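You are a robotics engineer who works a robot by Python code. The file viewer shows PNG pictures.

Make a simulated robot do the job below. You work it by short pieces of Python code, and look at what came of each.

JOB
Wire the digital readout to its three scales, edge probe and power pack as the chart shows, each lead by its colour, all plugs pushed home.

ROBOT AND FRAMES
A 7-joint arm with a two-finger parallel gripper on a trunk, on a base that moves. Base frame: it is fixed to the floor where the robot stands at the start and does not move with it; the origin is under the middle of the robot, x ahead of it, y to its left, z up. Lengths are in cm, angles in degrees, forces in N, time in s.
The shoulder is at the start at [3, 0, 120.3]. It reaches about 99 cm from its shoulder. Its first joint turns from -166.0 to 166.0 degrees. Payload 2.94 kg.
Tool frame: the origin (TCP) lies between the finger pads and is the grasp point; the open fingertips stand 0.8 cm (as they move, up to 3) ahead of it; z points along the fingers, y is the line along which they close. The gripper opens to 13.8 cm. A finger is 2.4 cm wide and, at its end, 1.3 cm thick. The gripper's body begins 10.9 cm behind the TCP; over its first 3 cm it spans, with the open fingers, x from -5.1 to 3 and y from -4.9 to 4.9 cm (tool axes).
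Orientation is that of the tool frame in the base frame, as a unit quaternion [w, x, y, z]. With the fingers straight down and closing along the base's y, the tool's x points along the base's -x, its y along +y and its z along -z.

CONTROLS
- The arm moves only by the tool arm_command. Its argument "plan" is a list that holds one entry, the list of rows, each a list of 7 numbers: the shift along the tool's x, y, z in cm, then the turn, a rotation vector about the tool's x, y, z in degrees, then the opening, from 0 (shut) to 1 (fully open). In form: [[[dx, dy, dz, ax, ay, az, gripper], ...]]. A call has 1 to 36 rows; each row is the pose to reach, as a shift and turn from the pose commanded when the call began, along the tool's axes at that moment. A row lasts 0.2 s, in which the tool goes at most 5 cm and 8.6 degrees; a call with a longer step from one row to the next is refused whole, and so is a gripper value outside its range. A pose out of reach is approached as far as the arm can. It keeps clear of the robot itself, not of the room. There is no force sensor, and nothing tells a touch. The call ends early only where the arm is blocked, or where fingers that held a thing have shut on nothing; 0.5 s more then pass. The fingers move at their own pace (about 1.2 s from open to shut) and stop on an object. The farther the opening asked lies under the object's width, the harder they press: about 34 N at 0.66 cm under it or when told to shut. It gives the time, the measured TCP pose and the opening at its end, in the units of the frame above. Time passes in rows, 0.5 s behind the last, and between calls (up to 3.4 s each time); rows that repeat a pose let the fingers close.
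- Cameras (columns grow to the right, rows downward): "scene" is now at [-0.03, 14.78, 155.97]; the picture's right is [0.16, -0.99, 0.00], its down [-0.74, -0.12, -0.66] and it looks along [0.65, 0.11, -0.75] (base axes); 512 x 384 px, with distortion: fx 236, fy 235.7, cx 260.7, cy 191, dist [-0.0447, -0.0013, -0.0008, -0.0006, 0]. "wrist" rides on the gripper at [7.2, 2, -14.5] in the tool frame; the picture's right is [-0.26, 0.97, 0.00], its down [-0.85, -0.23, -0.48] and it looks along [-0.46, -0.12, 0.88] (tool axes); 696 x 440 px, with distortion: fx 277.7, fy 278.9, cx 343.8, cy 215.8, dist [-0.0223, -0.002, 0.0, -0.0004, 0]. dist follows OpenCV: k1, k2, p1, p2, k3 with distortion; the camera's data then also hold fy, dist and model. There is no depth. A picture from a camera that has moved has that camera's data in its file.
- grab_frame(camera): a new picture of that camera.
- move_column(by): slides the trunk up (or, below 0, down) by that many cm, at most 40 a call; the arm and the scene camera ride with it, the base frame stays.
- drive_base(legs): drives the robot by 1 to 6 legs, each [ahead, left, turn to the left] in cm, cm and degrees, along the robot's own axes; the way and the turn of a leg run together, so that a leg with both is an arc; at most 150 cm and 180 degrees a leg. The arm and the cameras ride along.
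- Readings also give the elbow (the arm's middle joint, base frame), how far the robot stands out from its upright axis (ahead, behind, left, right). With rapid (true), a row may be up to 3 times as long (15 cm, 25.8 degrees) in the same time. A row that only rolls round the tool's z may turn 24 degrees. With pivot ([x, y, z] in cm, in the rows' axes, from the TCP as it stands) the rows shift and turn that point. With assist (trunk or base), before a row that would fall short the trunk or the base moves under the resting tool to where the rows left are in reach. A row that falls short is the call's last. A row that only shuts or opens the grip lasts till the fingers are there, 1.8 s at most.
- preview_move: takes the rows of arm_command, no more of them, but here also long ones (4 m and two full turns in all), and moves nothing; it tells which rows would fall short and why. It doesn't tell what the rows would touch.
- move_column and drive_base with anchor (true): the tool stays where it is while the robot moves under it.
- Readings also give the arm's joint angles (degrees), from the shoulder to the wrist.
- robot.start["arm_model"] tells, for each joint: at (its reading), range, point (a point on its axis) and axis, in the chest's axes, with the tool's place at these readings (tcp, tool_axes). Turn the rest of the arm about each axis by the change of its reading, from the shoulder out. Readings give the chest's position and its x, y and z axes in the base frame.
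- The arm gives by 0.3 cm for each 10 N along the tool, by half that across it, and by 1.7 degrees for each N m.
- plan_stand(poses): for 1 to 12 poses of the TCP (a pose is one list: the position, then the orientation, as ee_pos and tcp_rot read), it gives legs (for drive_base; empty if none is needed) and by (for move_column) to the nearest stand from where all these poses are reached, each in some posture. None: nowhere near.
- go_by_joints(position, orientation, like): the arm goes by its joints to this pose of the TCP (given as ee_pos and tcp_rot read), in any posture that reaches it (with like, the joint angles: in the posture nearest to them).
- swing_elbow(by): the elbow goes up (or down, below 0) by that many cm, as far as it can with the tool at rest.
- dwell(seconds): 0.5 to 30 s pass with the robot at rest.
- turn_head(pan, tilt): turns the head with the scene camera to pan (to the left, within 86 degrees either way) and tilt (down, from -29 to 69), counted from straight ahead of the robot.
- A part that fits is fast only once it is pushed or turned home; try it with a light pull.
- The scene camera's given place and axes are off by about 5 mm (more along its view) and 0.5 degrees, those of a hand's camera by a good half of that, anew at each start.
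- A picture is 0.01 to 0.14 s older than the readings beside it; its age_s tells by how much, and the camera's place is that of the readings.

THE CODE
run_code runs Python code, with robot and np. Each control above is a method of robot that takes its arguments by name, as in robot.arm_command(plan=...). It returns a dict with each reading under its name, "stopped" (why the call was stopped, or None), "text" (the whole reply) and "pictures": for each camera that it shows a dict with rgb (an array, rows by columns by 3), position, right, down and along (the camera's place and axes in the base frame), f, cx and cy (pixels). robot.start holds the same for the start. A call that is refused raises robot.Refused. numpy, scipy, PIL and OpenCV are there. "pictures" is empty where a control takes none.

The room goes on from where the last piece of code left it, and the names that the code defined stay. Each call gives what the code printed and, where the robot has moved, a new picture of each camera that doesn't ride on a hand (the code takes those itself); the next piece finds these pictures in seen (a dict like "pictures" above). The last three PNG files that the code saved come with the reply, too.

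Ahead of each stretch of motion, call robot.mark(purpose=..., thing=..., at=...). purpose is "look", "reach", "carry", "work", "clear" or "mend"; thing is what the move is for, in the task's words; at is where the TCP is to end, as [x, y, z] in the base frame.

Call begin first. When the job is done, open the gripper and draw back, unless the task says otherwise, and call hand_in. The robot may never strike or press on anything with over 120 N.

Request:
begin()

```text
The code runs in /workdir/runs/start0.
time_s: 0.0
ee_pos: [42.74, 6.36, 131.4]
tcp_rot: [0.0, 0.001, 1.0, -0.001]
gripper_width: 13.8
joint angles: [-7.3, 2.8, 1.9, 88.7, -0.1, 88.4, 9.1]
elbow: [8.26, 0.83, 155.86]
trunk travel left (down, up): [-42.3, 3.0]
robot x, y, heading: [-0.31, 0.03, -0.1]
stands out: [47.9, 28.3, 28.3, 28.3]
chest position: [-0.15, -0.01, 120.33]
chest axes: [[1.0, 0.0, 0.0], [0.0, 1.0, 0.0], [0.0, 0.0, 1.0]]
head pan, tilt: [9.1, 48.4]
at 0 s; pictures: scene
```

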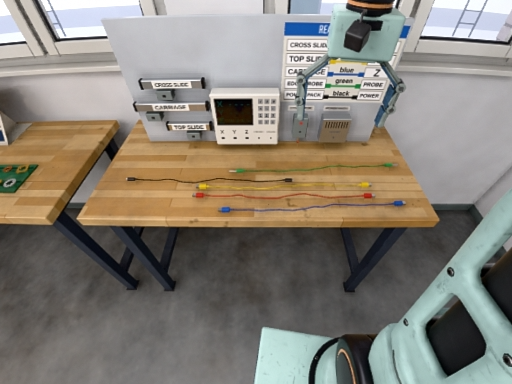

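```python
import cv2, json
from PIL import Image
print({k:v for k,v in robot.start.items() if k not in('pictures',)})
def save(p,name,scale=1,crop=None):
    im=p['rgb'] if isinstance(p,dict) else p
    if crop: im=im[crop[1]:crop[3],crop[0]:crop[2]]
    im=cv2.resize(np.ascontiguousarray(im),None,fx=scale,fy=scale,interpolation=cv2.INTER_CUBIC)
    Image.fromarray(im).save(name)
s0=robot.grab_frame(camera='scene'); print(s0['text']); s0=s0['pictures']['scene']
w0=robot.grab_frame(camera='wrist'); print(w0['text']); w0=w0['pictures']['wrist']
print({k:v for k,v in s0.items() if k!='rgb'})
print({k:v for k,v in w0.items() if k!='rgb'})
save(s0,'a.png',4,(90,0,450,240)); save(w0,'b.png',2)
```

```text
{'stopped': None, 'text': 'time_s: 0.0\nee_pos: [42.74, 6.36, 131.4]\ntcp_rot: [0.0, 0.001, 1.0, -0.001]\ngripper_width: 13.8\njoint angles: [-7.3, 2.8, 1.9, 88.7, -0.1, 88.4, 9.1]\nelbow: [8.26, 0.83, 155.86]\ntrunk travel left (down, up): [-42.3, 3.0]\nrobot x, y, heading: [-0.31, 0.03, -0.1]\nstands out: [47.9, 28.3, 28.3, 28.3]\nchest position: [-0.15, -0.01, 120.33]\nchest axes: [[1.0, 0.0, 0.0], [0.0, 1.0, 0.0], [0.0, 0.0, 1.0]]\nhead pan, tilt: [9.1, 48.4]', 'time_s': 0.0, 'ee_pos': [42.74, 6.36, 131.4], 'tcp_rot': [0.0, 0.001, 1.0, -0.001], 'gripper_width': 13.8, 'joint angles': [-7.3, 2.8, 1.9, 88.7, -0.1, 88.4, 9.1], 'elbow': [8.26, 0.83, 155.86], 'trunk travel left (down, up)': [-42.3, 3.0], 'robot x, y, heading': [-0.31, 0.03, -0.1], 'stands out': [47.9, 28.3, 28.3, 28.3], 'chest position': [-0.15, -0.01, 120.33], 'chest axes': [[1.0, 0.0, 0.0], [0.0, 1.0, 0.0], [0.0, 0.0, 1.0]], 'head pan, tilt': [9.1, 48.4], 'arm_model': {'at': [-7.28, 2.82, 1.86, 88.73, -0.09, 88.45, 9.14], 'range': [[-164.0, 164.0], [-84.0, 118.0], [-147.0, 147.0], [2.0, 147.0], [-164.0, 164.0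], [-115.0, 115.0], [-172.0, 172.0]], 'point': [[3.0, 0.0, -14.0], [3.0, 0.0, 0.0], [3.53, 0.07, 10.79], [8.13, 0.77, 35.79], [19.28, 2.56, 38.9], [42.76, 6.34, 38.26], [42.76, 6.34, 31.26]], 'axis': [[0.0, 0.0, -1.0], [-0.1268, 0.9919, 0.0], [0.0488, 0.0062, 0.9988], [-0.1588, 0.9873, 0.0016], [0.9869, 0.1588, -0.0271], [-0.1589, 0.9873, -0.0001], [0.0, 0.0, -1.0]], 'slides': [False, False, False, False, False, False, False], 'tcp': [42.77, 6.33, 11.06], 'tool_axes': [[-1.0, 0.0, 0.0], [0.0, 1.0, 0.0], [0.0, 0.0, -1.0]]}}
taken
taken
{'position': array([-3.0000e-02,  1.4780e+01,  1.5597e+02]), 'right': array([ 0.1587, -0.9873,  0.    ]), 'down': array([-0.7389, -0.1188, -0.6633]), 'along': array([ 0.6549,  0.1053, -0.7483]), 'f': 236.0, 'cx': 260.7, 'cy': 191.0, 'fy': 235.7, 'dist': array([-0.0447, -0.0013, -0.0008, -0.0006,  0.    ]), 'model': 'radial', 'age_s': 0.117}
{'position': array([ 35.63,   8.31, 146.02]), 'right': array([2.620e-01, 9.651e-01, 8.000e-04]), 'down': array([ 0.8482, -0.2307,  0.4767]), 'along': array([ 0.4602, -0.1243, -0.8791]), 'f': 277.7, 'cx': 343.8, 'cy': 215.8, 'fy': 278.9, 'dist': array([-0.0223, -0.002 ,  0.    , -0.0004,  0.    ]), 'model': 'radial', 'age_s': 0.127}
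at 0 s; pictures: a.png, b.png
```

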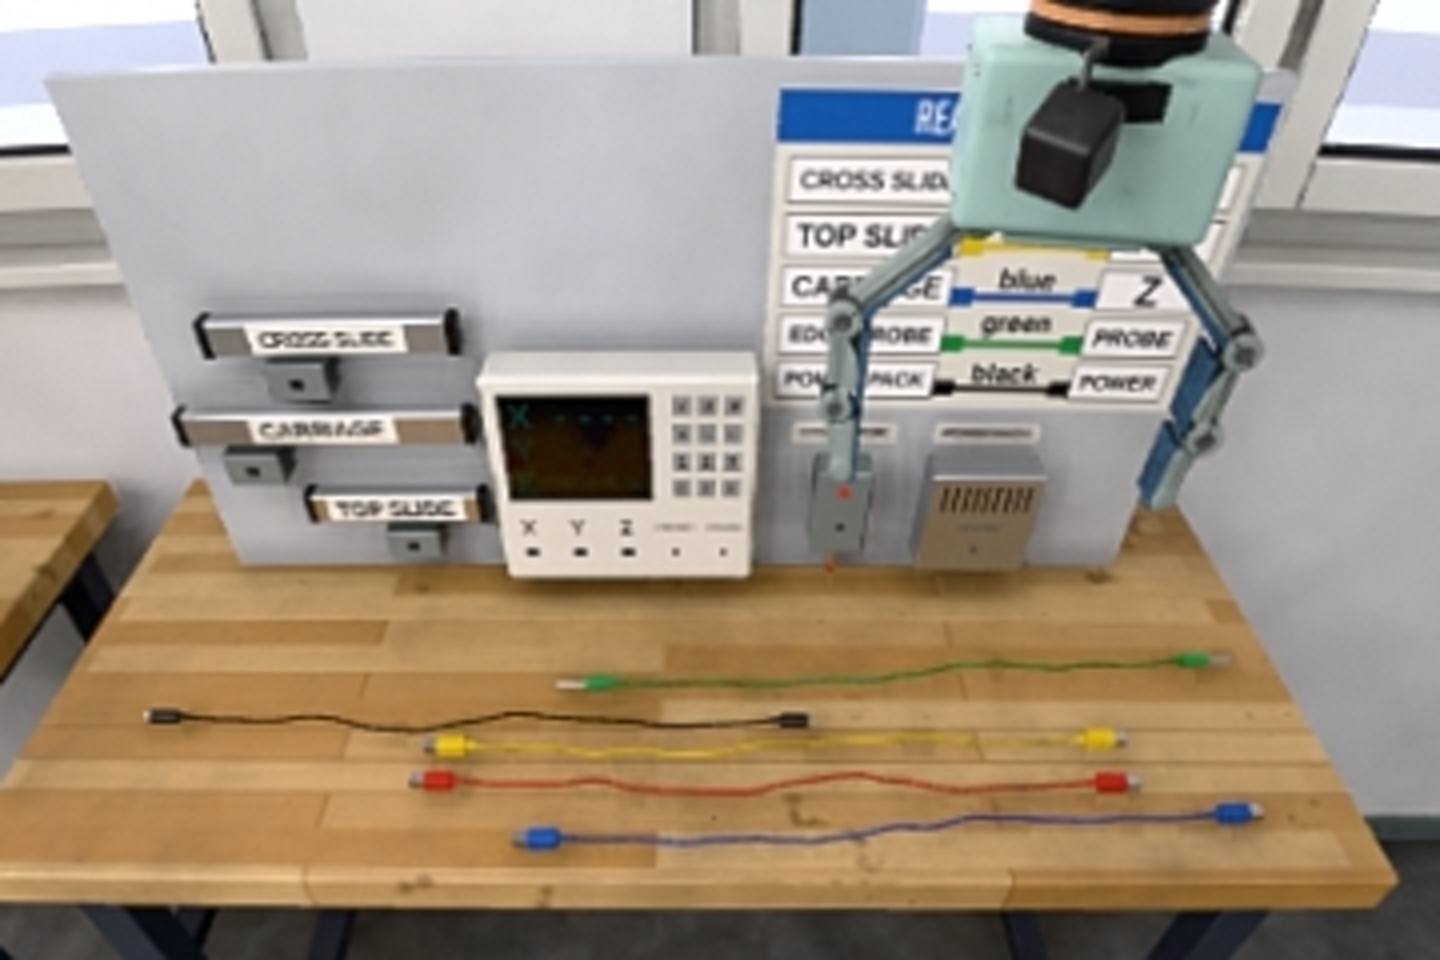

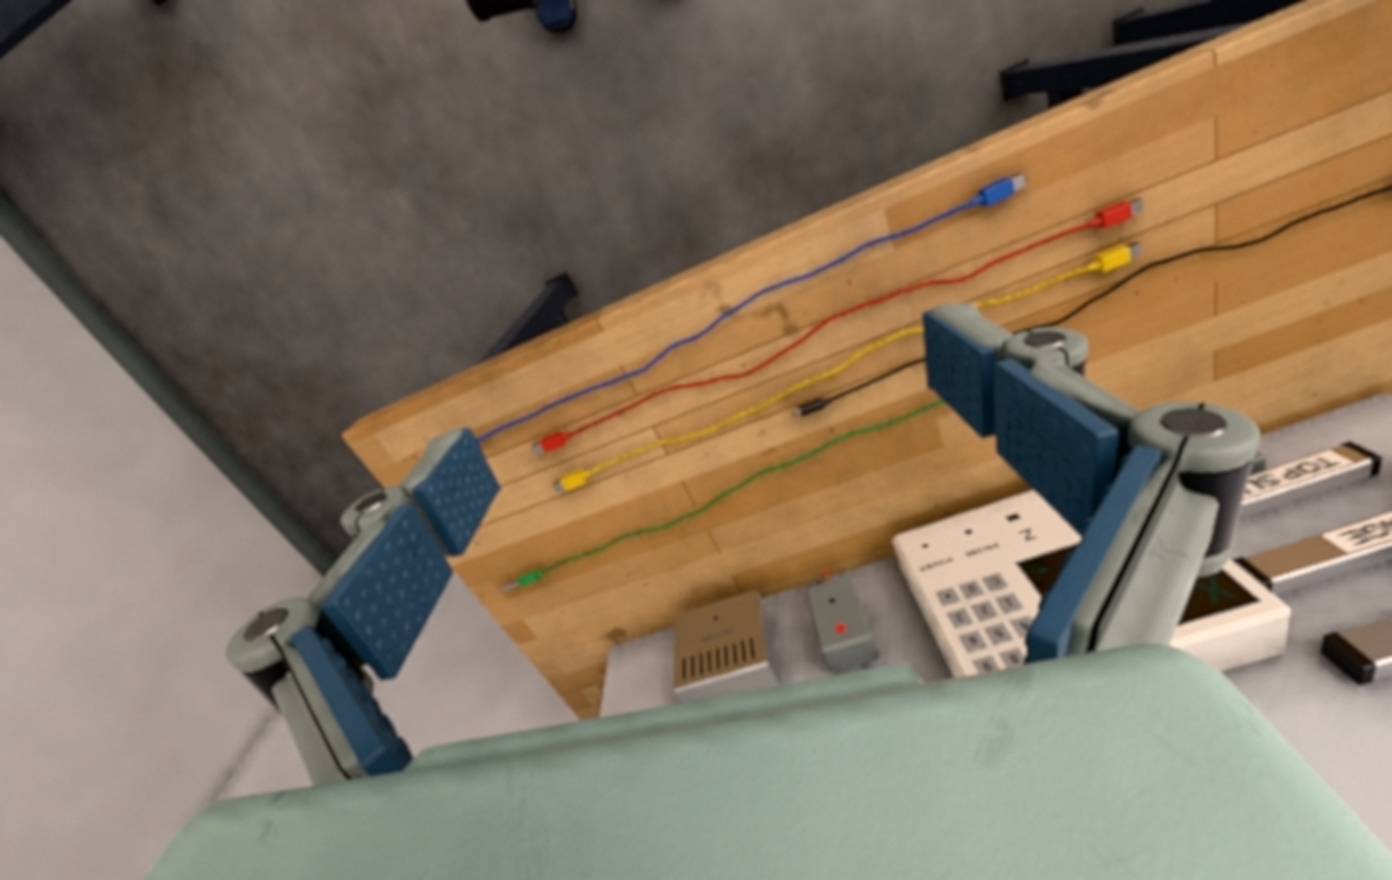

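```python
from scipy.spatial.transform import Rotation as Rot, Slerp
from scipy.optimize import least_squares
np.set_printoptions(precision=2,suppress=True,linewidth=160)
def K(p): return np.array([[p['f'],0,p['cx']],[0,p['fy'],p['cy']],[0,0,1.]])
def Rc(p):
    M=np.array([p['right'],p['down'],p['along']],float).T
    u,s,vt=np.linalg.svd(M); return u@vt
def ray(p,uv):
    n=cv2.undistortPoints(np.array([[uv]],float),K(p),np.array(p['dist'],float))[0,0]
    d=Rc(p)@np.array([n[0],n[1],1.]); return np.array(p['position'],float),d/np.linalg.norm(d)
def proj(p,X):
    X=np.atleast_2d(np.array(X,float)); c=(X-p['position'])@Rc(p)
    uv,_=cv2.projectPoints(c,np.zeros(3),np.zeros(3),K(p),np.array(p['dist'],float)); return uv[:,0].squeeze()
def tri(*obs):
    A=np.zeros((3,3));b=np.zeros(3)
    for p,uv in obs:
        o,d=ray(p,uv);M=np.eye(3)-np.outer(d,d);A+=M;b+=M@o
    X=np.linalg.solve(A,b)
    return X,[np.round(proj(p,X)-uv,1) for p,uv in obs]
def hit(p,uv,n,c):
    o,d=ray(p,uv);n=np.array(n,float);return o+d*(c-n@o)/(n@d)
def S(u,v): return ((u+.5)/4-.5+90,(v+.5)/4-.5)
def W(u,v): return ((u+.5)/2-.5,(v+.5)/2-.5)
pts={'blueL':((542,838),(999,191)),'redL':((438,781),(1115,213)),'yelL':((451,744),(1115,258)),'redR':((1112,782),(553,442)),'yelR':((1101,738),(573,480)),'blkR':((793,720),(812,406)),'grnR':((1192,660),(529,579)),
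'Z':((628,551),(1013,517)),'PROBE':((676,551),(968,531)),'POWER':((723,552),(925,546)),'probe':((840,526),(832,600)),'led':((845,492),(840,628)),'pack':((973,549),(716,618)),'tabcorner':((1396,876),(344,433)),'boardR':((1116,565),(610,648))}
for k,(a,b) in pts.items(): print(k,*tri((s0,S(*a)),(w0,W(*b))))
save(w0,'b.png',6,(470,70,600,150))
save(w0,'c.png',5,(240,180,540,360))
```

```text
blueL [47.93 35.4  89.35] [array([-0.4, -0.4]), array([-1.1, -0.1])]
redL [52.89 46.67 89.23] [array([-0.2, -0.2]), array([-0.6, -0.1])]
yelL [57.24 46.76 89.65] [array([-0.2, -0.2]), array([-0.5, -0.1])]
redR [ 62.33 -15.47  89.56] [array([-0.6,  0. ]), array([-0.9,  0.3])]
yelR [ 67.79 -15.05  89.76] [array([-0.7,  0. ]), array([-1. ,  0.3])]
blkR [65.47 14.6  89.82] [array([-0.2, -0.1]), array([-0.4, -0. ])]
grnR [ 81.4  -26.56  89.48] [array([-0.4,  0.1]), array([-0.5,  0.3])]
Z [82.59 34.18 95.31] [array([0.1, 0.1]), array([0.2, 0.1])]
PROBE [83.   28.98 95.6 ] [array([0.1, 0.1]), array([0.3, 0.1])]
POWER [84.24 24.09 95.19] [array([0., 0.]), array([0., 0.])]
probe [86.62 12.01 98.26] [array([-0., -0.]), array([-0.1, -0. ])]
led [ 86.87  11.97 102.23] [array([-0., -0.]), array([-0., -0.])]
pack [88.47 -2.45 95.76] [array([-0.2, -0. ]), array([-0.4,  0. ])]
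tabcorner [ 54.8  -38.79  89.73] [array([-1.2,  0.3]), array([-1.6,  0.8])]
boardR [ 96.77 -20.47  89.77] [array([-0.8,  0.1]), array([-1.2,  0.5])]
at 0 s; pictures: b.png, c.png
```

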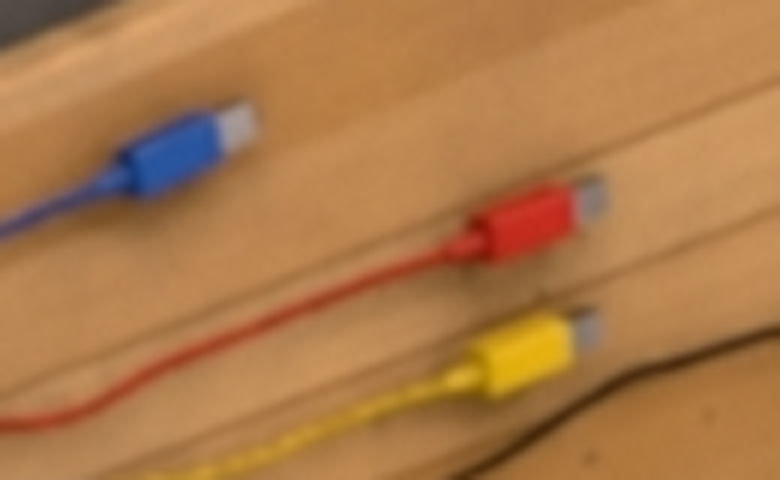

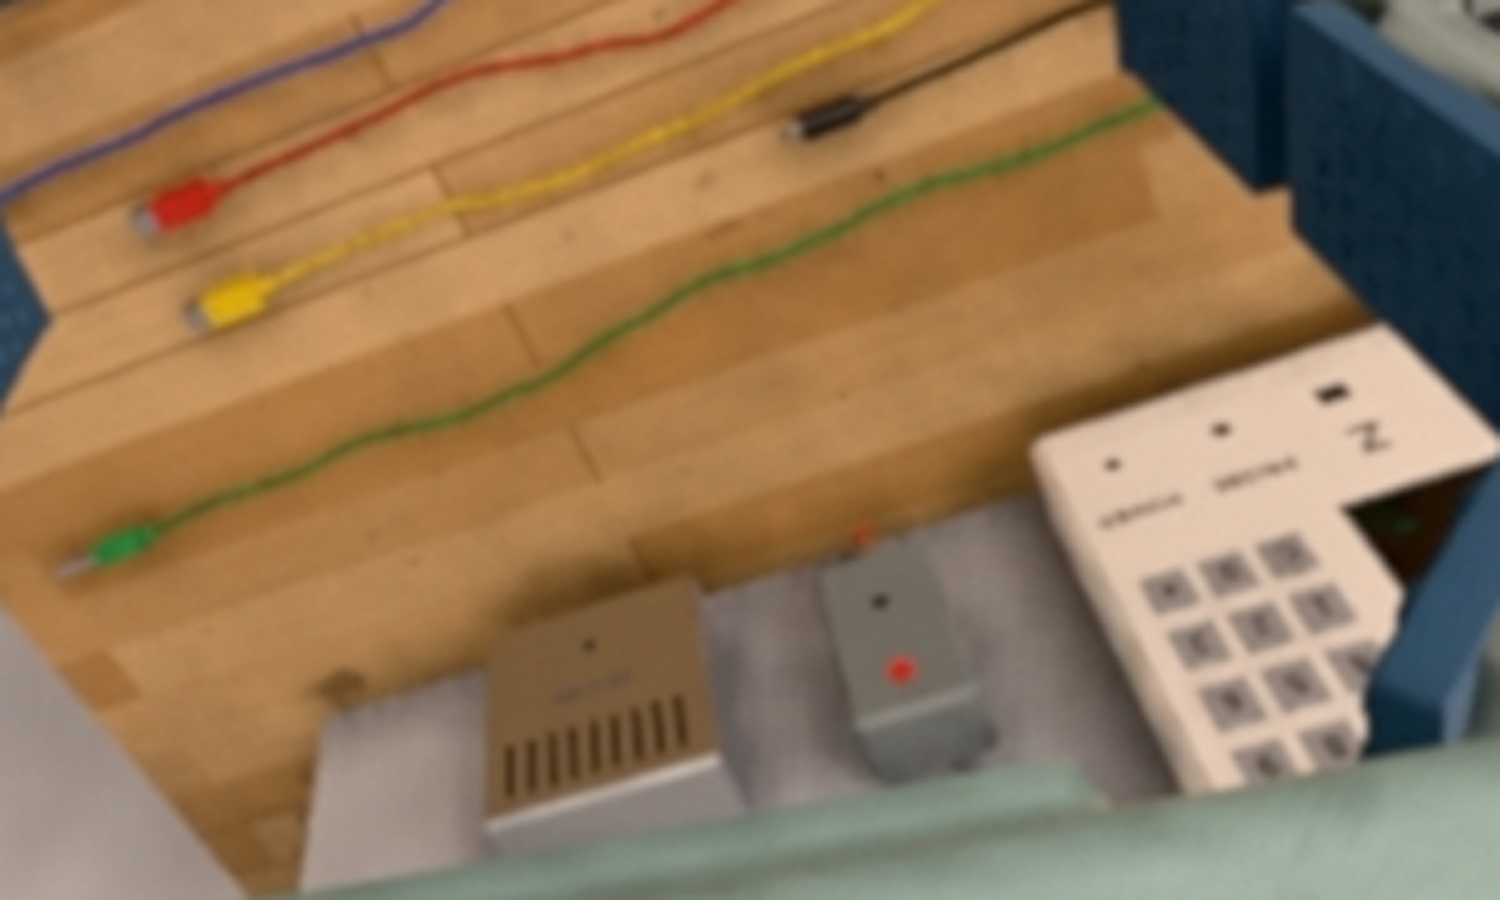

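```python
a=hit(s0,S(0,869),[0,0,1],89);b=hit(s0,S(1396,876),[0,0,1],89);c=hit(s0,S(241,565),[0,0,1],89);d=hit(s0,S(1116,565),[0,0,1],89)
print(a,b,c,d,np.degrees(np.arctan2(b[0]-a[0],a[1]-b[1])),np.degrees(np.arctan2(d[0]-c[0],c[1]-d[1])))
e=hit(w0,W(344,433),[0,0,1],89);f=hit(w0,W(1214,56),[0,0,1],89);print(e,f,np.degrees(np.arctan2(e[0]-f[0],f[1]-e[1])))
e=hit(w0,W(610,648),[0,0,1],89);f=hit(w0,W(1380,396),[0,0,1],89);print(e,f,np.degrees(np.arctan2(e[0]-f[0],f[1]-e[1])))
YAW=9.0
RT=Rot.from_euler('z',YAW,degrees=True).as_matrix()
def T(X): return np.array(X,float)@RT
def B(X): return np.array(X,float)@RT.T
for k,(a,b) in pts.items(): print(k,T(tri((s0,S(*a)),(w0,W(*b)))[0]))
for k,uv in {'grnL':(602,682),'blkL':(165,716),'blueR':(1233,812)}.items(): print(k,T(hit(s0,S(*uv),[0,0,1],89.5)))
for k,uv in {'cross':(297,384),'carr':(252,470),'top':(413,546),'X':(533,551),'Y':(580,551),'Z':(628,551),'rtop':(620,380)}.items(): print(k,T(hit(s0,S(*uv),RT[:,0],87)),T(hit(s0,S(*uv),RT[:,0],89)))
print('boardtop',T(hit(s0,S(400,68),RT[:,0],92.4)))
print('platform',[hit(s0,(262,328),[0,0,1],z) for z in (90,100,106)])
save(s0,'a.png',3)
```

```text
[36.85 81.93 89.  ] [ 55.62 -39.87  89.  ] [81.59 81.06 89.  ] [ 98.07 -21.3   89.  ] 8.758846458317315 9.147311848728261
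[ 54.96 -38.9   89.  ] [41.46 54.76 89.  ] 8.204402025377691
[ 97.49 -20.45  89.  ] [82.28 80.4  89.  ] 8.57679241750754
blueL [52.88 27.47 89.35]
redL [59.54 37.82 89.23]
yelL [63.85 37.23 89.65]
redR [ 59.14 -25.03  89.56]
yelR [ 64.6  -25.47  89.76]
blkR [66.95  4.18 89.82]
grnR [ 76.24 -38.97  89.48]
Z [86.92 20.84 95.31]
PROBE [86.51 15.64 95.6 ]
POWER [86.97 10.62 95.19]
probe [87.44 -1.69 98.26]
led [ 87.67  -1.76 102.23]
pack [ 87.   -16.26  95.76]
tabcorner [ 48.06 -46.88  89.73]
boardR [ 92.37 -35.35  89.77]
grnL [72.59 23.17 89.5 ]
blkL [67.67 66.7  89.5 ]
blueR [ 55.58 -35.55  89.5 ]
cross [ 87.    51.16 114.35] [ 89.    52.02 113.36]
carr [ 87.    58.48 105.33] [ 89.    59.51 104.13]
top [87.   44.01 95.99] [89.   44.71 94.57]
X [87.   31.13 95.3 ] [89.   31.52 93.87]
Y [87.   26.05 95.29] [89.   26.32 93.86]
Z [87.   20.87 95.29] [89.   21.02 93.86]
rtop [ 87.    20.77 114.51] [ 89.    20.92 113.53]
boardtop [ 92.4   37.46 138.19]
platform [array([12.63, 16.47, 90.  ]), array([ 10.71,  16.22, 100.  ]), array([  9.56,  16.06, 106.  ])]
at 0 s; pictures: a.png
```

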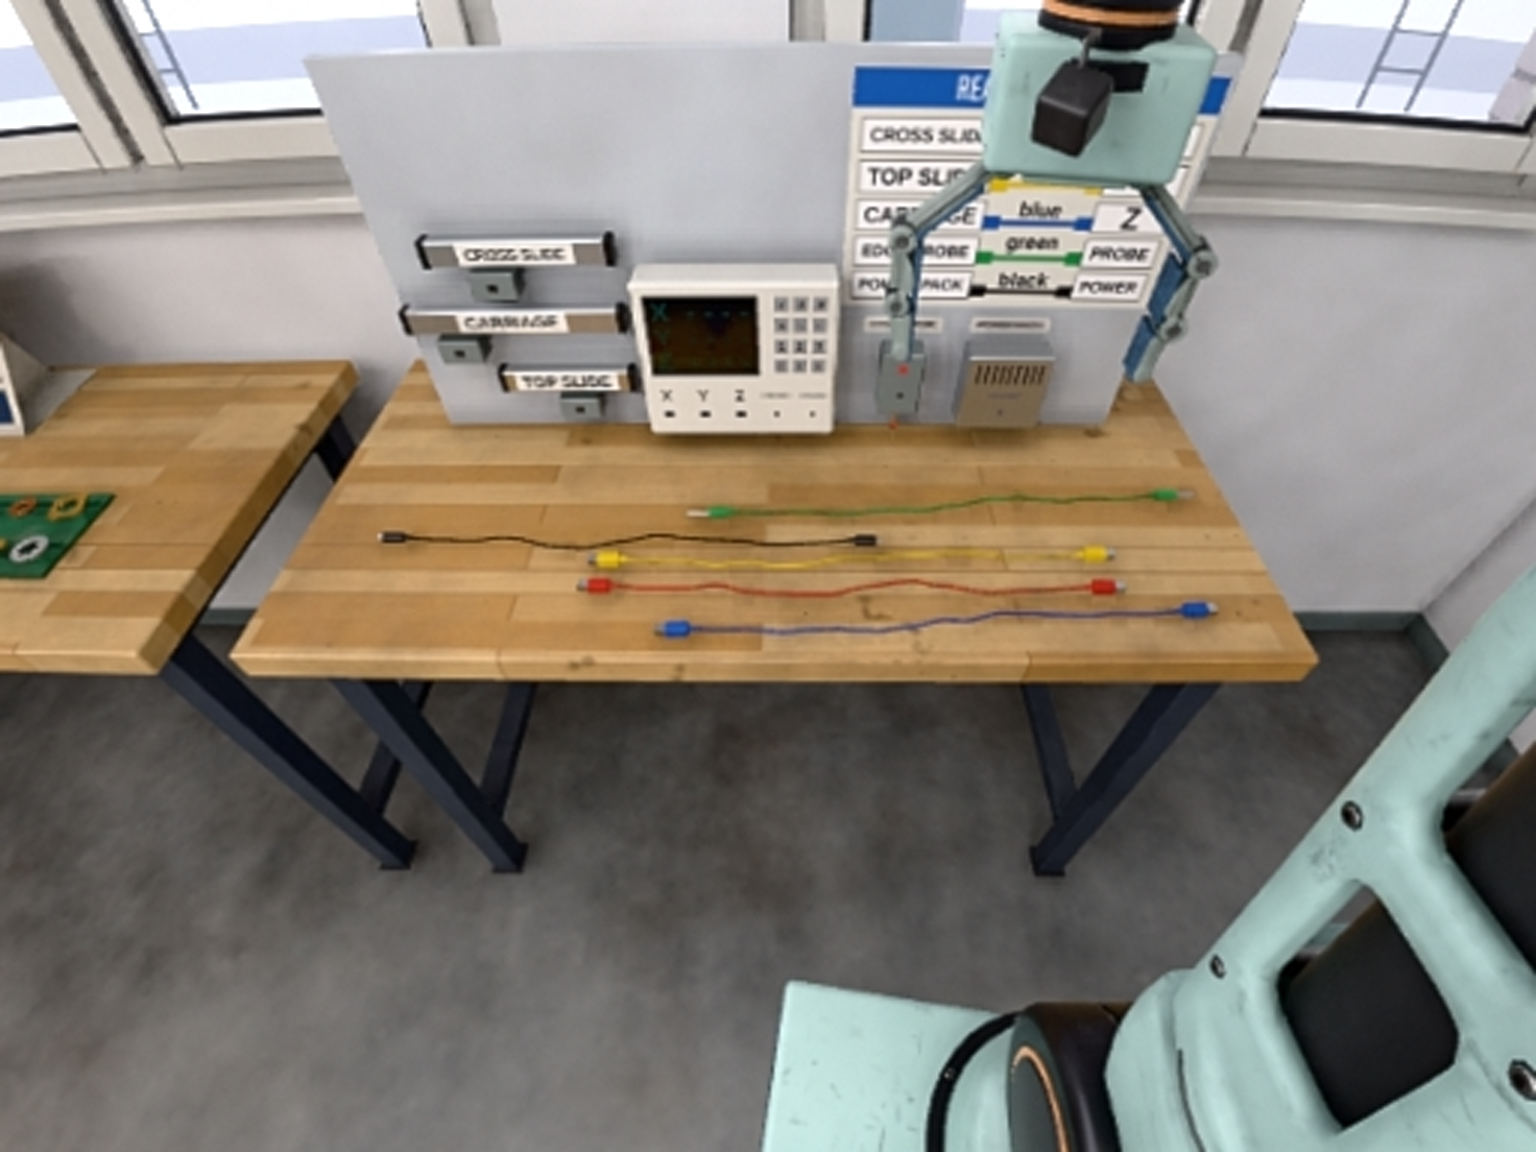

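```python
AM=robot.start['arm_model']; q0=np.array(AM['at']); rng=np.array(AM['range'])
def fk(q,allp=False):
    R=np.eye(3);t=np.zeros(3);P=[]
    for i in range(7):
        ax=np.array(AM['axis'][i]);ax=ax/np.linalg.norm(ax);p=np.array(AM['point'][i])
        P.append(R@p+t)
        Ri=Rot.from_rotvec(ax*np.radians(q[i]-q0[i])).as_matrix()
        t=t+R@(p-Ri@p);R=R@Ri
    pos=R@np.array(AM['tcp'])+t;Rt=R@np.array(AM['tool_axes']).T
    return (pos,Rt,P) if allp else (pos,Rt)
def ik(pos,Rt,qi):
    def f(q):
        p,R=fk(q);return np.r_[p-pos,Rot.from_matrix(R@Rt.T).as_rotvec()*30,(q-qi)*0.002,q[2]*0.004]
    r=least_squares(f,np.clip(qi,rng[:,0]+.1,rng[:,1]-.1),bounds=(rng[:,0],rng[:,1]));return r.x,np.linalg.norm(r.fun[:6])
TILT=25.
def Rg(head,tilt=TILT):
    # head: heading of plug tip in bench axes (0 = toward board)
    return Rot.from_euler('z',YAW+head,degrees=True).as_matrix()@Rot.from_euler('y',-tilt,degrees=True).as_matrix()@np.diag([-1.,1,-1])
def quat(R): x,y,z,w=Rot.from_matrix(R).as_quat(); return [w,x,y,z]
def Rq(q): return Rot.from_quat([q[1],q[2],q[3],q[0]]).as_matrix()
L=[('grnL',(72.6,23.2,89.6),90),('PROBE',(85,15.6,95.3),0),('grnR',(76.2,-39,89.6),-90),('probe',(85.5,-1.7,98.3),0),('blkR',(67,4.2,89.6),-90),('pack',(85,-16.3,95.7),0),('blkL',(67.7,66.7,89.6),90),('yelL',(63.8,37.2,89.6),90),('top',(86,44,95.5),0),('yelR',(64.6,-25.5,89.6),-90),('cross',(86,51.5,114),0),('carr',(86,59,105),0),('blueL',(52.9,27.5,89.6),90),('blueR',(55.6,-35.5,89.6),-90)]
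for su,sv,turn in [(20,13,8.6)]:
    Rb=Rot.from_euler('z',turn,degrees=True).as_matrix();ch=B((su,sv,120.3));print(ch)
    for k,p,h in L:
        R=Rg(h);tcp=B(p)-3*R[:,2]
        q,e=ik((tcp-ch)@Rb,Rb.T@R,np.array([0,45,0,80,0,50,0.]));print(k,q.round(0),round(e,2))
r=robot.plan_stand(poses=[list(B(p)-3*Rg(h)[:,2])+quat(Rg(h)) for k,p,h in L[:12]]);print(r['text'])
```

```text
[ 17.72  15.97 120.3 ]
grnL [  19.   46.   21.  103.   17.   37. -108.] 0.0
PROBE [ -5.  36.  -2. 103.  -2.  15.   5.] 0.0
grnR [ 30.  66. -13.  55. -12.  45.  63.] 0.0
probe [ 20.  36.   5.  97.  10.  23. -25.] 0.0
blkR [-26.  41. -24. 114. -18.  31. 111.] 0.0
pack [ 35.  46.   7.  84.  15.  29. -43.] 0.0
blkL [-33.  58.  17.  74.   9.  33. -57.] 0.0
yelL [ 12.  42.  34. 118.   7.  19. -83.] 0.0
top [-36.  49.  -7.  79. -15.  32.  44.] 0.0
yelR [ 10.  46. -28. 104.  -7.  21.  68.] 0.0
cross [-39.  46.  -2.  52. -15.  62.  42.] 0.0
carr [-44.  61.  -3.  39. -15.  62.  48.] 0.0
blueL [ 40.  39.  48. 141. -14.  11. -76.] 0.0
blueR [ 27.  45. -26. 105.   1.  14.  46.] 0.0
legs: [[30.0, 22.5, 0.0]]
by: 0.0
at 0 s; pictures: scene
```

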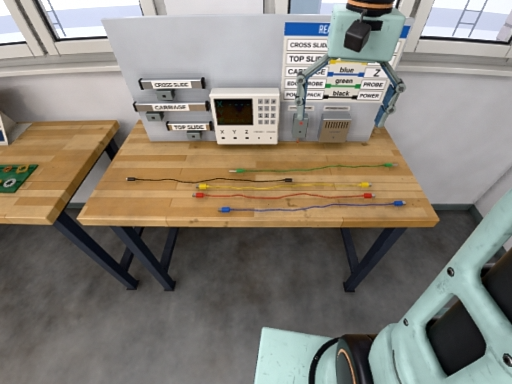

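```python
ch=B((18,14,108.3));print(ch)
for k,p,h in L:
    R=Rg(h);tcp=B(p)-3*R[:,2]
    q,e=ik((tcp-ch),R,np.array([0,45,0,80,0,50,0.]));print(k,q.round(0),round(e,2))
WR=[];SC=[]
state=robot.start
def rec(w,st): 
    w=dict(w);w['tcp']=np.array(st['ee_pos']);w['R']=Rq(st['tcp_rot']);w['gw']=st['gripper_width'];w['q']=np.array(st['joint angles']);return w
WR.append(rec(w0,state));SC.append(rec(s0,state))
def snap(n=4):
    ws=[robot.grab_frame(camera='wrist')['pictures']['wrist'] for i in range(n)]
    w=rec(ws[-1],state);w['rgb']=np.mean([x['rgb'] for x in ws],0).round().astype(np.uint8);w['noise']=float(np.std(ws[0]['rgb'].astype(float)-ws[-1]['rgb']));WR.append(w)
    s=robot.grab_frame(camera='scene')['pictures']['scene'];SC.append(rec(s,state))
    print('snap',len(WR)-1);return w
robot.mark(purpose='reach',thing='green lead',at=[58.6,23,119.4])
state=robot.drive_base(legs=[[15.9,16.6,0]]);print(state['text']);snap()
state=robot.move_column(by=-12);print(state['text']);w=snap()
print(w['noise'])
save(w,'b.png',2);save(SC[-1],'a.png',3)
```

```text
[ 15.59  16.64 108.3 ]
grnL [   4.   34.   13.   96.   22.   54. -106.] 0.0
PROBE [-11.  28.   1.  94.  -2.  33.   4.] 0.0
grnR [ 24.  62.  -9.  43. -14.  61.  59.] 0.0
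probe [  9.  30.   2.  86.   9.  41. -22.] 0.0
blkR [-21.  26.  -9. 109. -27.  50. 112.] 0.0
pack [ 23.  40.   4.  73.  14.  46. -38.] 0.0
blkL [-42.  49.  14.  69.  12.  47. -56.] 0.0
yelL [-11.  24.  15. 113.  29.  41. -96.] 0.0
top [-40.  42.  -2.  70. -15.  47.  38.] 0.0
yelR [ 11.  33. -15.  98. -22.  38.  74.] 0.0
cross [-45.  57.  -2.  11. -12.  90.  33.] 0.93
carr [-50.  65.  -3.  11. -14.  82.  40.] 1.49
blueL [  -5.    9.    6.  136.   38.   41. -118.] 0.0
blueR [ 25.  32. -16. 100. -17.  32.  56.] 0.0
time_s: 2.2
ee_pos: [58.85, 22.65, 131.38]
tcp_rot: [0.0, 0.0, 1.0, -0.001]
gripper_width: 13.8
joint angles: [-7.3, 2.8, 1.9, 88.7, -0.1, 88.5, 9.2]
elbow: [23.99, 17.1, 156.23]
trunk travel left (down, up): [-42.3, 3.0]
robot x, y, heading: [15.96, 16.41, 0.2]
stands out: [47.8, 28.3, 28.3, 28.3]
chest position: [15.96, 16.42, 120.23]
chest axes: [[1.0, 0.0018, 0.0003], [-0.0018, 1.0, 0.0004], [-0.0003, -0.0004, 1.0]]
head pan, tilt: [9.1, 48.4]
snap 1
time_s: 4.2
ee_pos: [58.93, 22.77, 119.44]
tcp_rot: [0.0, 0.0, 1.0, -0.001]
gripper_width: 13.8
joint angles: [-7.2, 2.8, 1.9, 88.6, -0.1, 88.6, 9.1]
elbow: [24.47, 16.87, 144.13]
trunk travel left (down, up): [-30.3, 15.0]
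robot x, y, heading: [15.99, 16.44, 0.2]
stands out: [47.9, 28.3, 28.3, 28.3]
chest position: [16.09, 16.35, 108.27]
chest axes: [[1.0, 0.0018, 0.0], [-0.0018, 1.0, 0.0], [0.0, 0.0, 1.0]]
head pan, tilt: [9.1, 48.4]
snap 2
2.6099367361262993
at 4 s; pictures: scene, b.png, a.png
```

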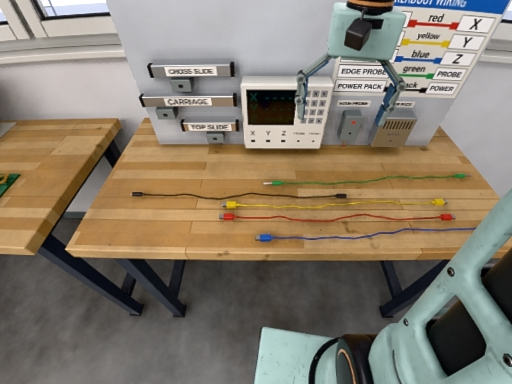

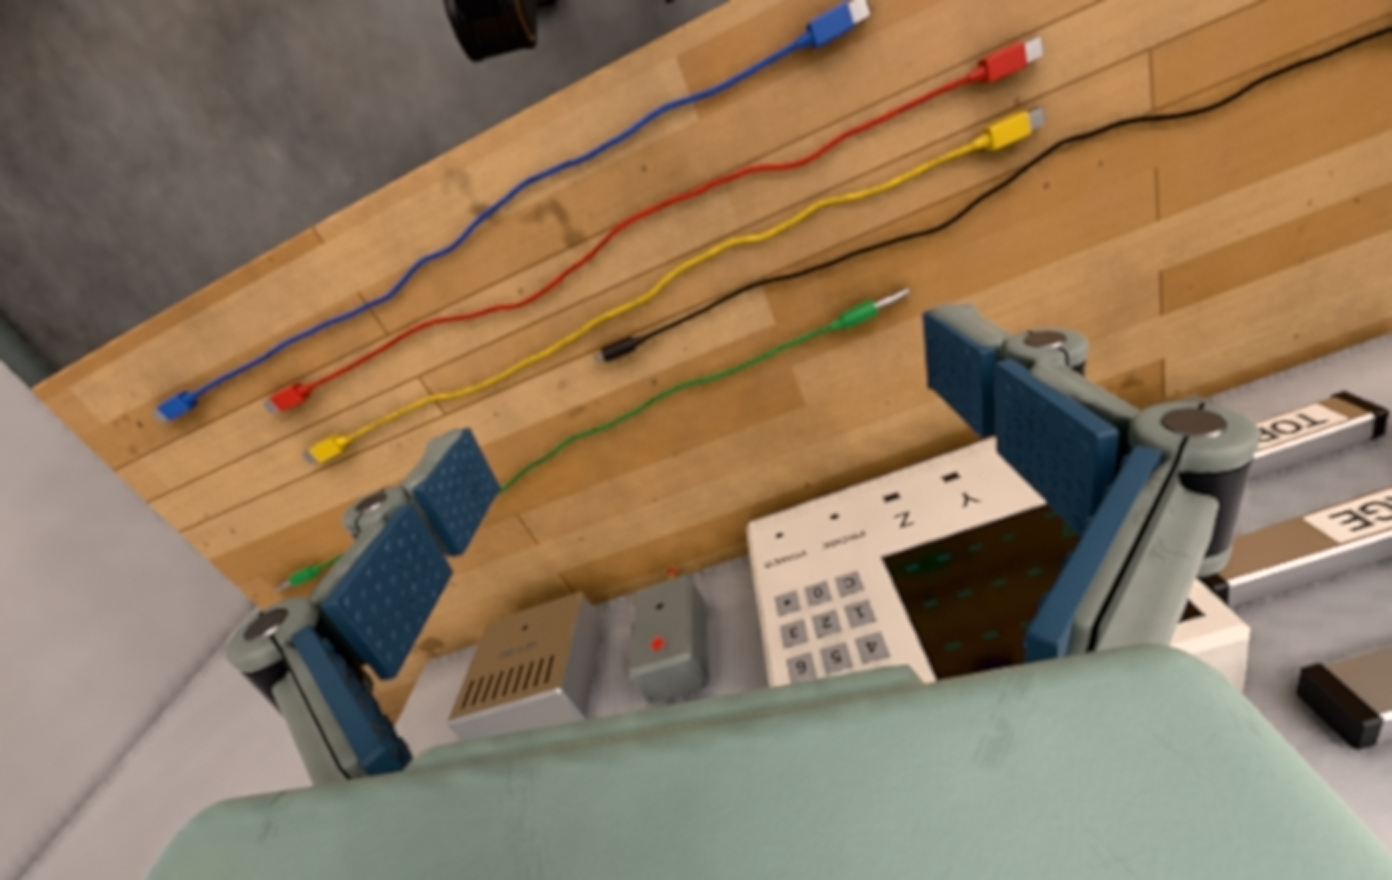

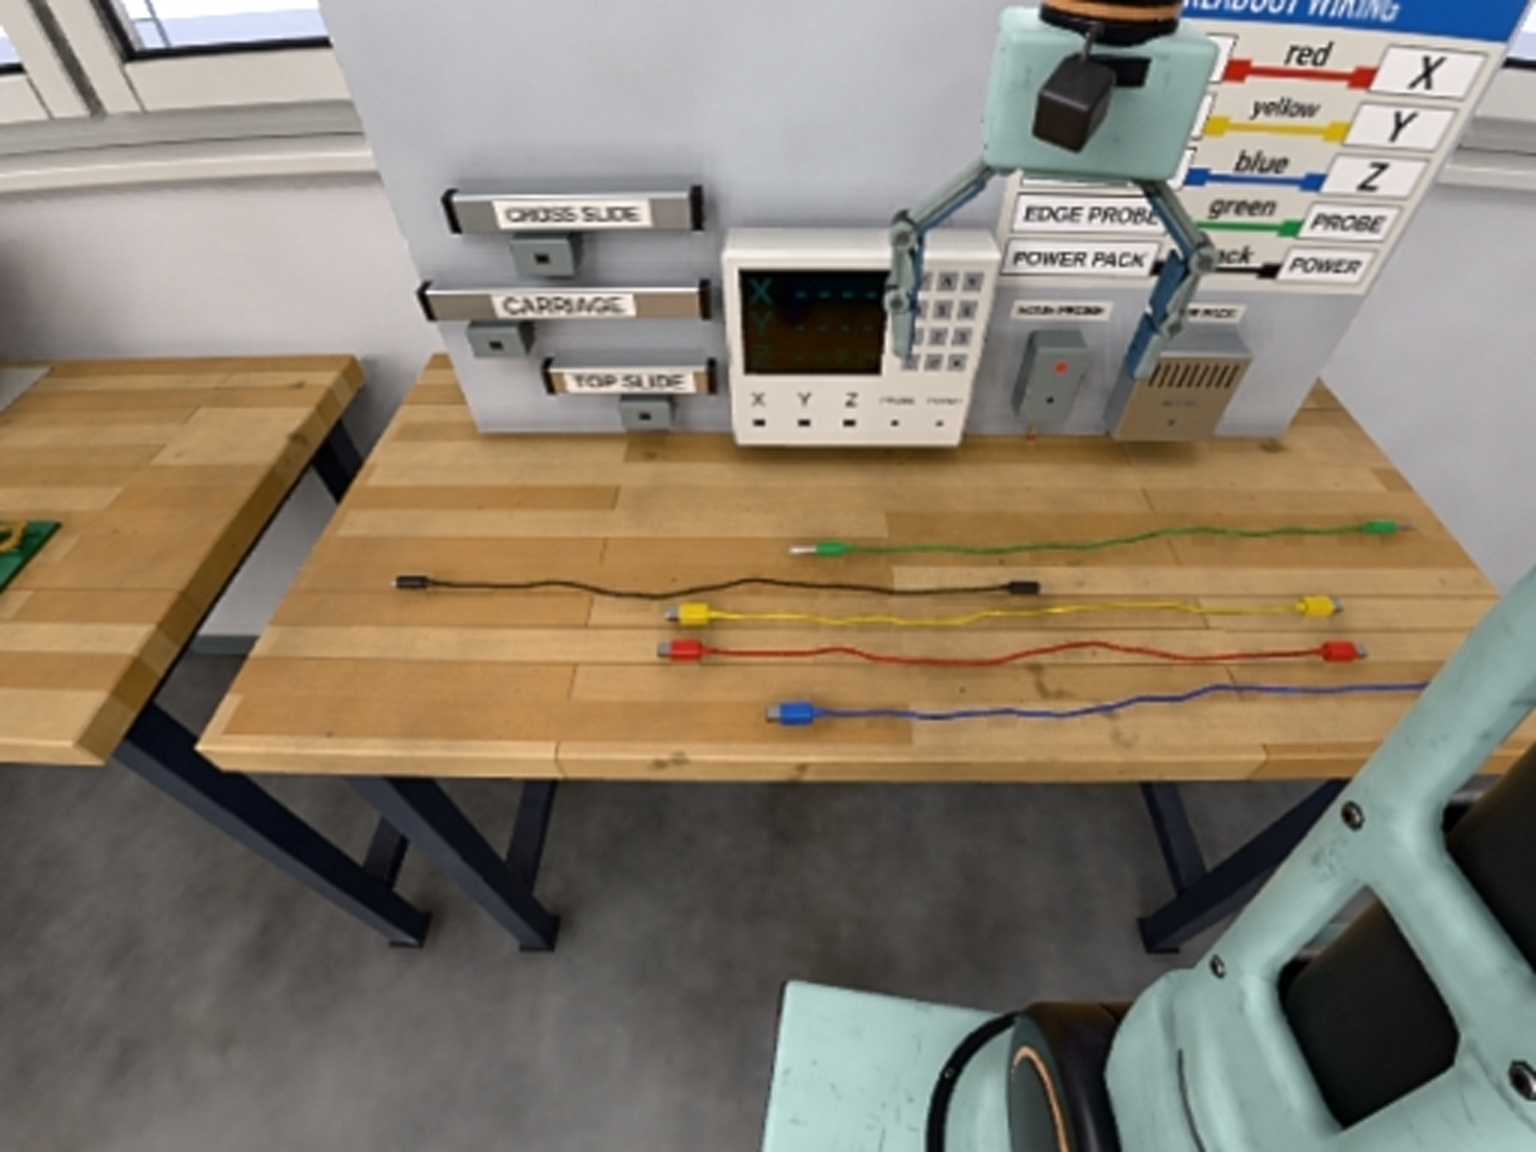

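```python
def projfast(p,X):
    c=(X-p['position'])@Rc(p);x=c[...,0]/c[...,2];y=c[...,1]/c[...,2];r2=x*x+y*y;k1,k2,p1,p2,k3=p['dist']
    s=1+k1*r2+k2*r2*r2;xd=x*s+2*p1*x*y+p2*(r2+2*x*x);yd=y*s+p1*(r2+2*y*y)+2*p2*x*y
    bad=(c[...,2]<=0)|(r2>4)
    return np.stack([np.where(bad,-99,p['f']*xd+p['cx']),np.where(bad,-99,p['fy']*yd+p['cy'])],-1)
def warp(p,c,ex,ey,wx,wy,ppc):
    xs=(np.arange(int(2*wx*ppc)+1))/ppc-wx;ys=(np.arange(int(2*wy*ppc)+1))/ppc-wy
    G=np.array(c)+xs[None,:,None]*np.array(ex)+ys[:,None,None]*np.array(ey)
    uv=projfast(p,G).astype(np.float32)
    return cv2.remap(p['rgb'],uv[...,0],uv[...,1],cv2.INTER_CUBIC)
def grid(im,wx,wy,ppc):
    im=im.copy()
    for i in range(-int(wx),int(wx)+1):
        for j in range(-int(wy),int(wy)+1):
            cv2.drawMarker(im,(int(round((i+wx)*ppc)),int(round((j+wy)*ppc))),(255,0,255) if i==0 and j==0 else (0,255,255),cv2.MARKER_CROSS,7,1)
    return im
def top(p,c,wx=4,wy=2.5,ppc=60,g=True):
    im=warp(p,B(c),-RT[:,1],-RT[:,0],wx,wy,ppc);return grid(im,wx,wy,ppc) if g else im
def front(p,c,wx=2.5,wy=2,ppc=80,g=True):
    im=warp(p,B(c),-RT[:,1],[0,0,-1],wx,wy,ppc);return grid(im,wx,wy,ppc) if g else im
def hp(im,ppc):
    g=cv2.cvtColor(im,cv2.COLOR_RGB2GRAY).astype(np.float32);return g-cv2.GaussianBlur(g,(0,0),1.0*ppc)
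for z in np.arange(88,90.1,.25):
    a,b,c=[hp(top(w,(62,10,z),28,12,8,False),8) for w in WR[:3]]
    print(z,np.corrcoef(a.ravel(),b.ravel())[0,1].round(3),np.corrcoef(c.ravel(),b.ravel())[0,1].round(3))
rows=[np.hstack([top(w,c) for w in (WR[1],WR[2],SC[2])]) for c in [(72.6,24,89.5),(67,4.2,89.5),(63.8,37.2,89.5)]]
save(np.vstack(rows),'a.png')
for w in WR: print((w['position']-w['tcp'])@w['R'],(w['R'].T@Rc(w)).ravel().round(4).tolist())
```

```text
88.0 0.564 0.759
88.25 0.642 0.758
88.5 0.685 0.755
88.75 0.683 0.75
89.0 0.636 0.745
89.25 0.552 0.738
89.5 0.444 0.731
89.75 0.328 0.722
90.0 0.219 0.712
[  7.11   1.91 -14.62] [-0.2601, -0.8487, -0.4605, 0.9656, -0.23, -0.1216, -0.0027, -0.4762, 0.8793]
[  7.26   1.96 -14.52] [-0.2599, -0.849, -0.4602, 0.9656, -0.2295, -0.122, -0.002, -0.476, 0.8794]
[  7.25   1.93 -14.4 ] [-0.2605, -0.8484, -0.4609, 0.9655, -0.2298, -0.1226, -0.0019, -0.4769, 0.879]
at 4 s; pictures: a.png
```

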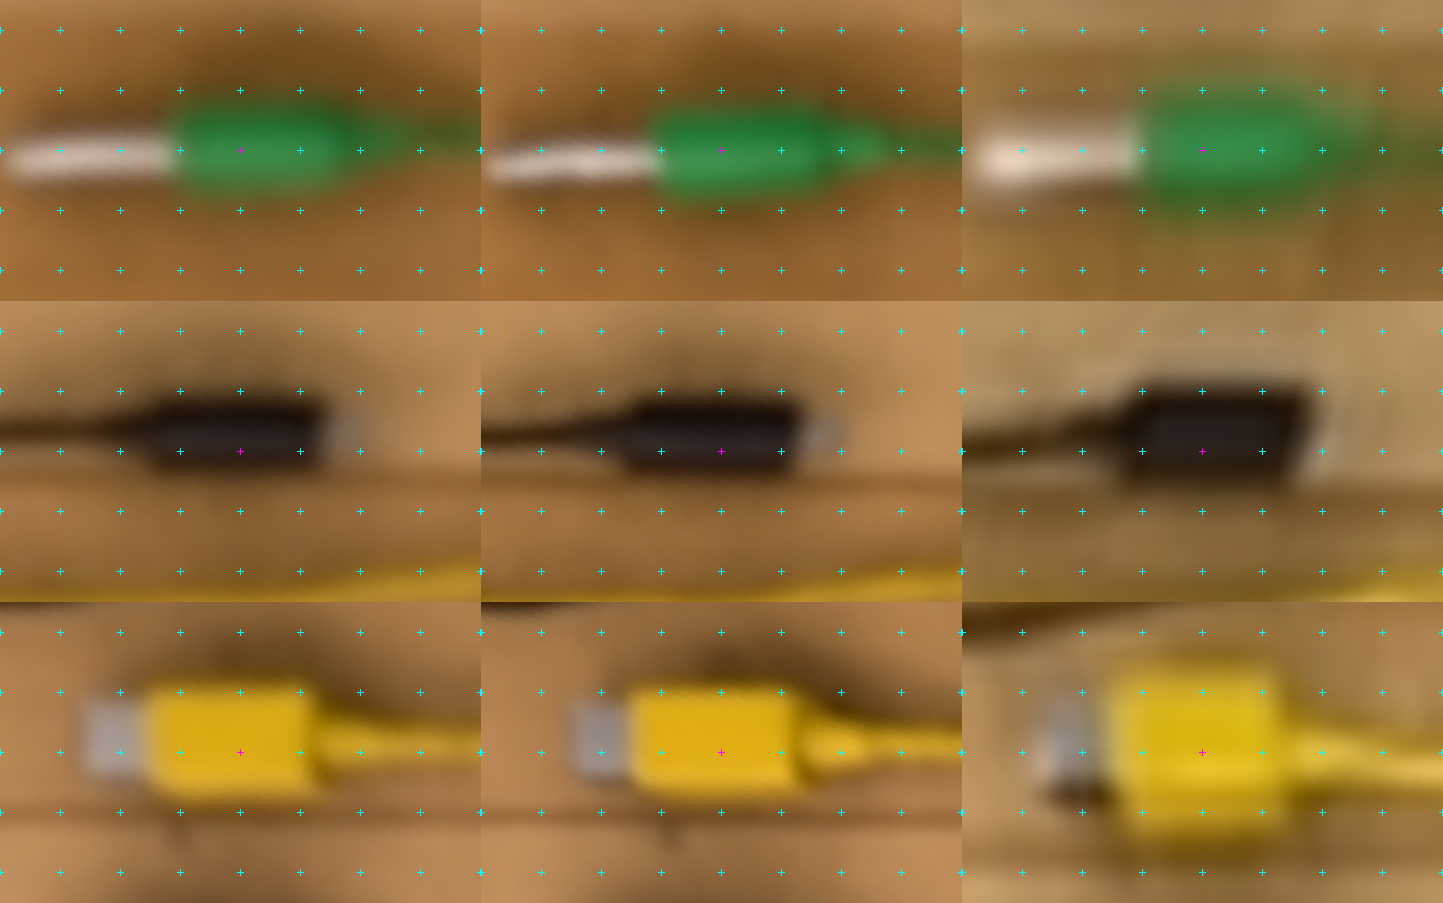

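```python
CT0=np.mean([(w['position']-w['tcp'])@w['R'] for w in WR],0);CR0=Rot.from_matrix([w['R'].T@Rc(w) for w in WR]).mean().as_matrix()
CT0=np.array([7.2,2,-14.5])
CT=CT0.copy();CR=CR0.copy()
def camat(w,pos,R):
    p=dict(w);p['position']=pos+R@CT;M=R@CR;p['right'],p['down'],p['along']=M.T;return p
def toolcam(w): return camat(w,np.zeros(3),np.eye(3))
def zoom(p,crop,sc,pts=(),lines=(),col=(255,255,0)):
    im=cv2.resize(np.ascontiguousarray(p['rgb'][crop[1]:crop[3],crop[0]:crop[2]]),None,fx=sc,fy=sc,interpolation=cv2.INTER_CUBIC)
    f=lambda X:tuple(int(round(x)) for x in ((projfast(p,np.array(X,float))-crop[:2]+.5)*sc-.5))
    for X in pts: cv2.drawMarker(im,f(X),(255,0,255),cv2.MARKER_CROSS,11,1)
    for a,b in lines: cv2.line(im,f(a),f(b),col,1,cv2.LINE_AA)
    return im
p=toolcam(WR[2])
ln=[]
for s in(-1,1):
    c=[(1.2,s*6.9,0.8),(-1.2,s*6.9,0.8),(-1.2,s*6.9,-2),(1.2,s*6.9,-2)];ln+=[(c[i],c[(i+1)%4]) for i in range(4)]+[((1.2,s*6.9,.8),(1.2,s*8.2,.8))]
save(np.hstack([zoom(p,(190,200,260,290),10,lines=ln),zoom(p,(450,140,520,230),10,lines=ln)]),'a.png')
```

```text
at 4 s; pictures: a.png
```

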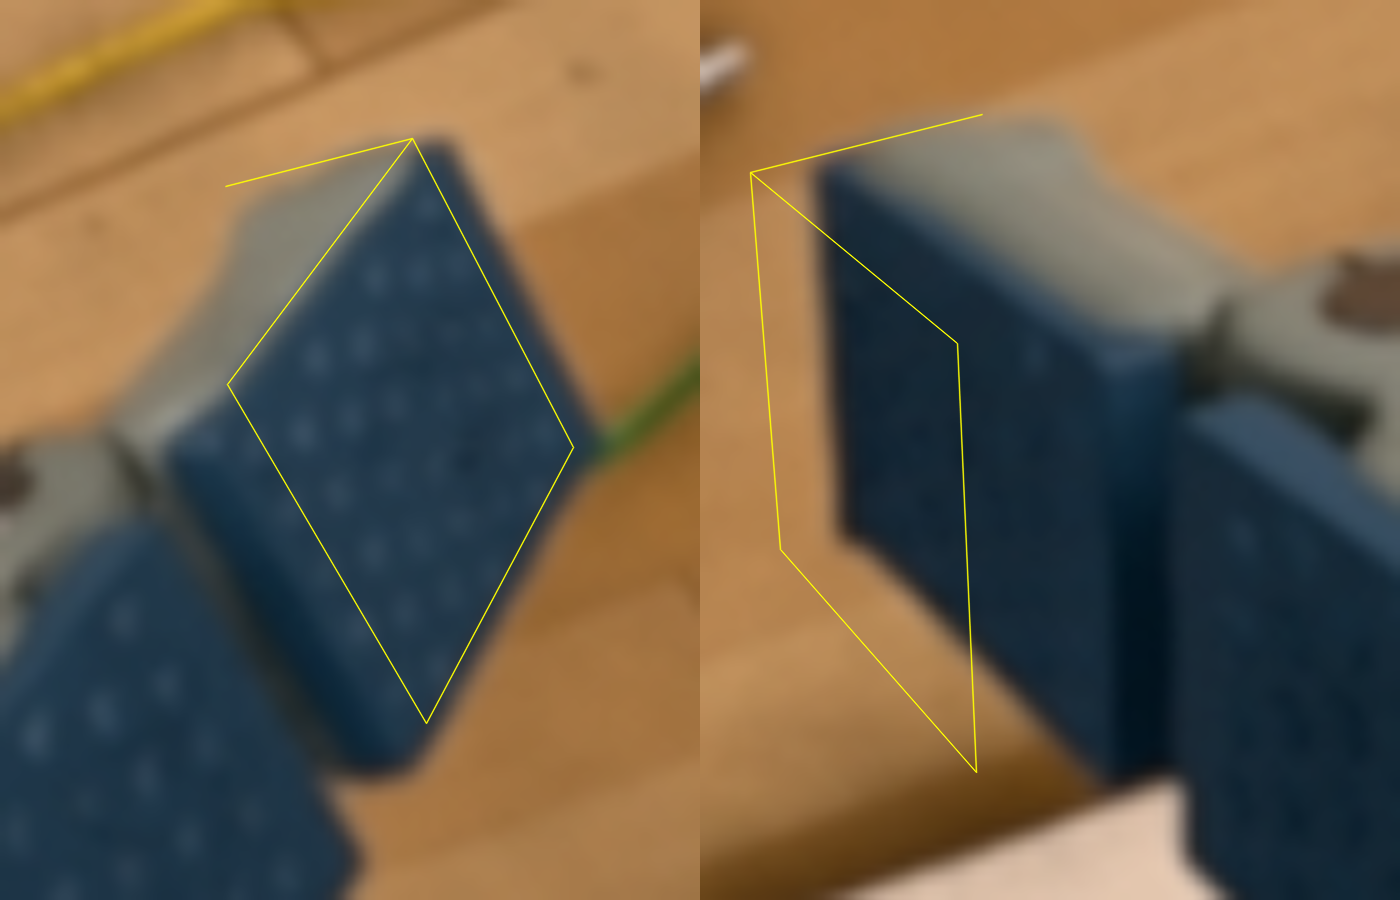

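```python
from scipy.interpolate import BSpline
cmdP=np.array(state['chest position'])+Rot.from_euler('z',0.1,degrees=True).apply(AM['tcp']);cmdP=(cmdP+np.array(state['ee_pos'])+WR[2]['position']-WR[2]['R']@CT0)/3
cmdR=Rq(state['tcp_rot']);cmdG=1.0
print(cmdP)
def send(poses,grips,dry=False,**kw):
    global cmdP,cmdR,cmdG,state
    rows=[[*map(float,(p-cmdP)@cmdR),*map(float,Rot.from_matrix(cmdR.T@R).as_rotvec(degrees=True)),float(g)] for (p,R),g in zip(poses,grips)]
    if dry: print(len(rows),robot.preview_move(plan=[rows])['text']);return
    state=robot.arm_command(plan=[rows],**kw)
    cmdP,cmdR,cmdG=poses[-1][0].copy(),poses[-1][1].copy(),grips[-1]
    if state['stopped']: print('STOPPED',state['text'])
    print(len(rows),'rows t',state['time_s'],'tcp(bench)',T(state['ee_pos']),'err',T(state['ee_pos']-cmdP),'rot err',T(Rot.from_matrix(Rq(state['tcp_rot'])@cmdR.T).as_rotvec(degrees=True)),'gw',state['gripper_width'],'q',state['joint angles'])
def go(P,R=None,g=None,via=(),v=4.0,w=7.5,rs=(0,1),gs=(0,1),dry=False,nmin=2,**kw):
    R=cmdR if R is None else R;g=cmdG if g is None else g
    C=np.array([cmdP,*via,P],float);k=min(3,len(C)-1) if len(C)>4 else min(2,len(C)-1)
    kn=np.r_[[0]*k,np.linspace(0,1,len(C)-k+1),[1]*k];s=np.linspace(0,1,400);X=BSpline(kn,C,k)(s)
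    al=np.r_[0,np.cumsum(np.linalg.norm(np.diff(X,axis=0),axis=1))];a=al/al[-1] if al[-1]>1e-3 else s
    fr=np.clip((a-rs[0])/(rs[1]-rs[0]),0,1)
    if rs!=(0,1): fr=.5*fr+.5*fr*fr*(3-2*fr)
    rv=Rot.from_matrix(R@cmdR.T).as_rotvec();ang=np.degrees(np.linalg.norm(rv))
    e=np.r_[0,np.cumsum((np.diff(al/v)**4+np.diff(fr*ang/w)**4)**.25+1e-9)]
    n=int(max(nmin,np.ceil(e[-1]+min(2.5,e[-1]*.6))));n=min(n,36)
    t=(np.arange(n)+.5);sp=np.minimum(1,np.minimum(t,n-t)/2.5);cs=np.cumsum(sp)/sp.sum()*e[-1]
    poses=[];gr=[]
    for c in cs:
        poses.append((np.array([np.interp(c,e,X[:,i]) for i in range(3)]),Rot.from_rotvec(rv*np.interp(c,e,fr)).as_matrix()@cmdR))
        gr.append(g if np.interp(c,e,a)>=gs[0] else cmdG)
    poses[-1]=(np.array(P,float),R)
    send(poses,gr,dry,**kw)
def grip(g): send([(cmdP,cmdR)],[g])
_snap=snap
def snap(n=6):
    w=_snap(n);w['cP']=cmdP.copy();w['cR']=cmdR.copy();return w
R=Rg(93.5);P=B((72.6,23.5,89.3))-3*R[:,2]+[0,0,7]
go(P,R,4/13.8,dry=True)
robot.mark(purpose='reach',thing='green lead',at=list(P-[0,0,7]))
go(P,R,4/13.8);w=snap();print(state['text'])
save(w,'b.png',2)
```

```text
[ 58.89  22.74 119.37]
17 every row is in reach
17 rows t 8.0 tcp(bench) [72.65 22.35 98.94] err [-0.03  0.12 -0.08] rot err [0.1  0.24 0.29] gw 3.96 q [3.9, 29.0, 13.9, 91.8, 20.6, 63.6, -104.0]
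snap 3
time_s: 8.0
ee_pos: [68.26, 33.44, 98.94]
tcp_rot: [-0.134, 0.762, -0.609, -0.171]
gripper_width: 3.96
joint angles: [3.9, 29.0, 13.9, 91.8, 20.6, 63.6, -104.0]
elbow: [39.44, 15.81, 138.1]
joints allow a turn about the tool's z of: [300.0, -130.0]
trunk travel left (down, up): [-30.3, 15.0]
robot x, y, heading: [15.99, 16.44, 0.2]
stands out: [59.1, 28.3, 28.3, 28.3]
chest position: [16.1, 16.35, 108.27]
chest axes: [[1.0, 0.0017, -0.0001], [-0.0017, 1.0, 0.0001], [0.0001, -0.0001, 1.0]]
head pan, tilt: [9.1, 48.4]
at 8 s; pictures: scene, b.png
```

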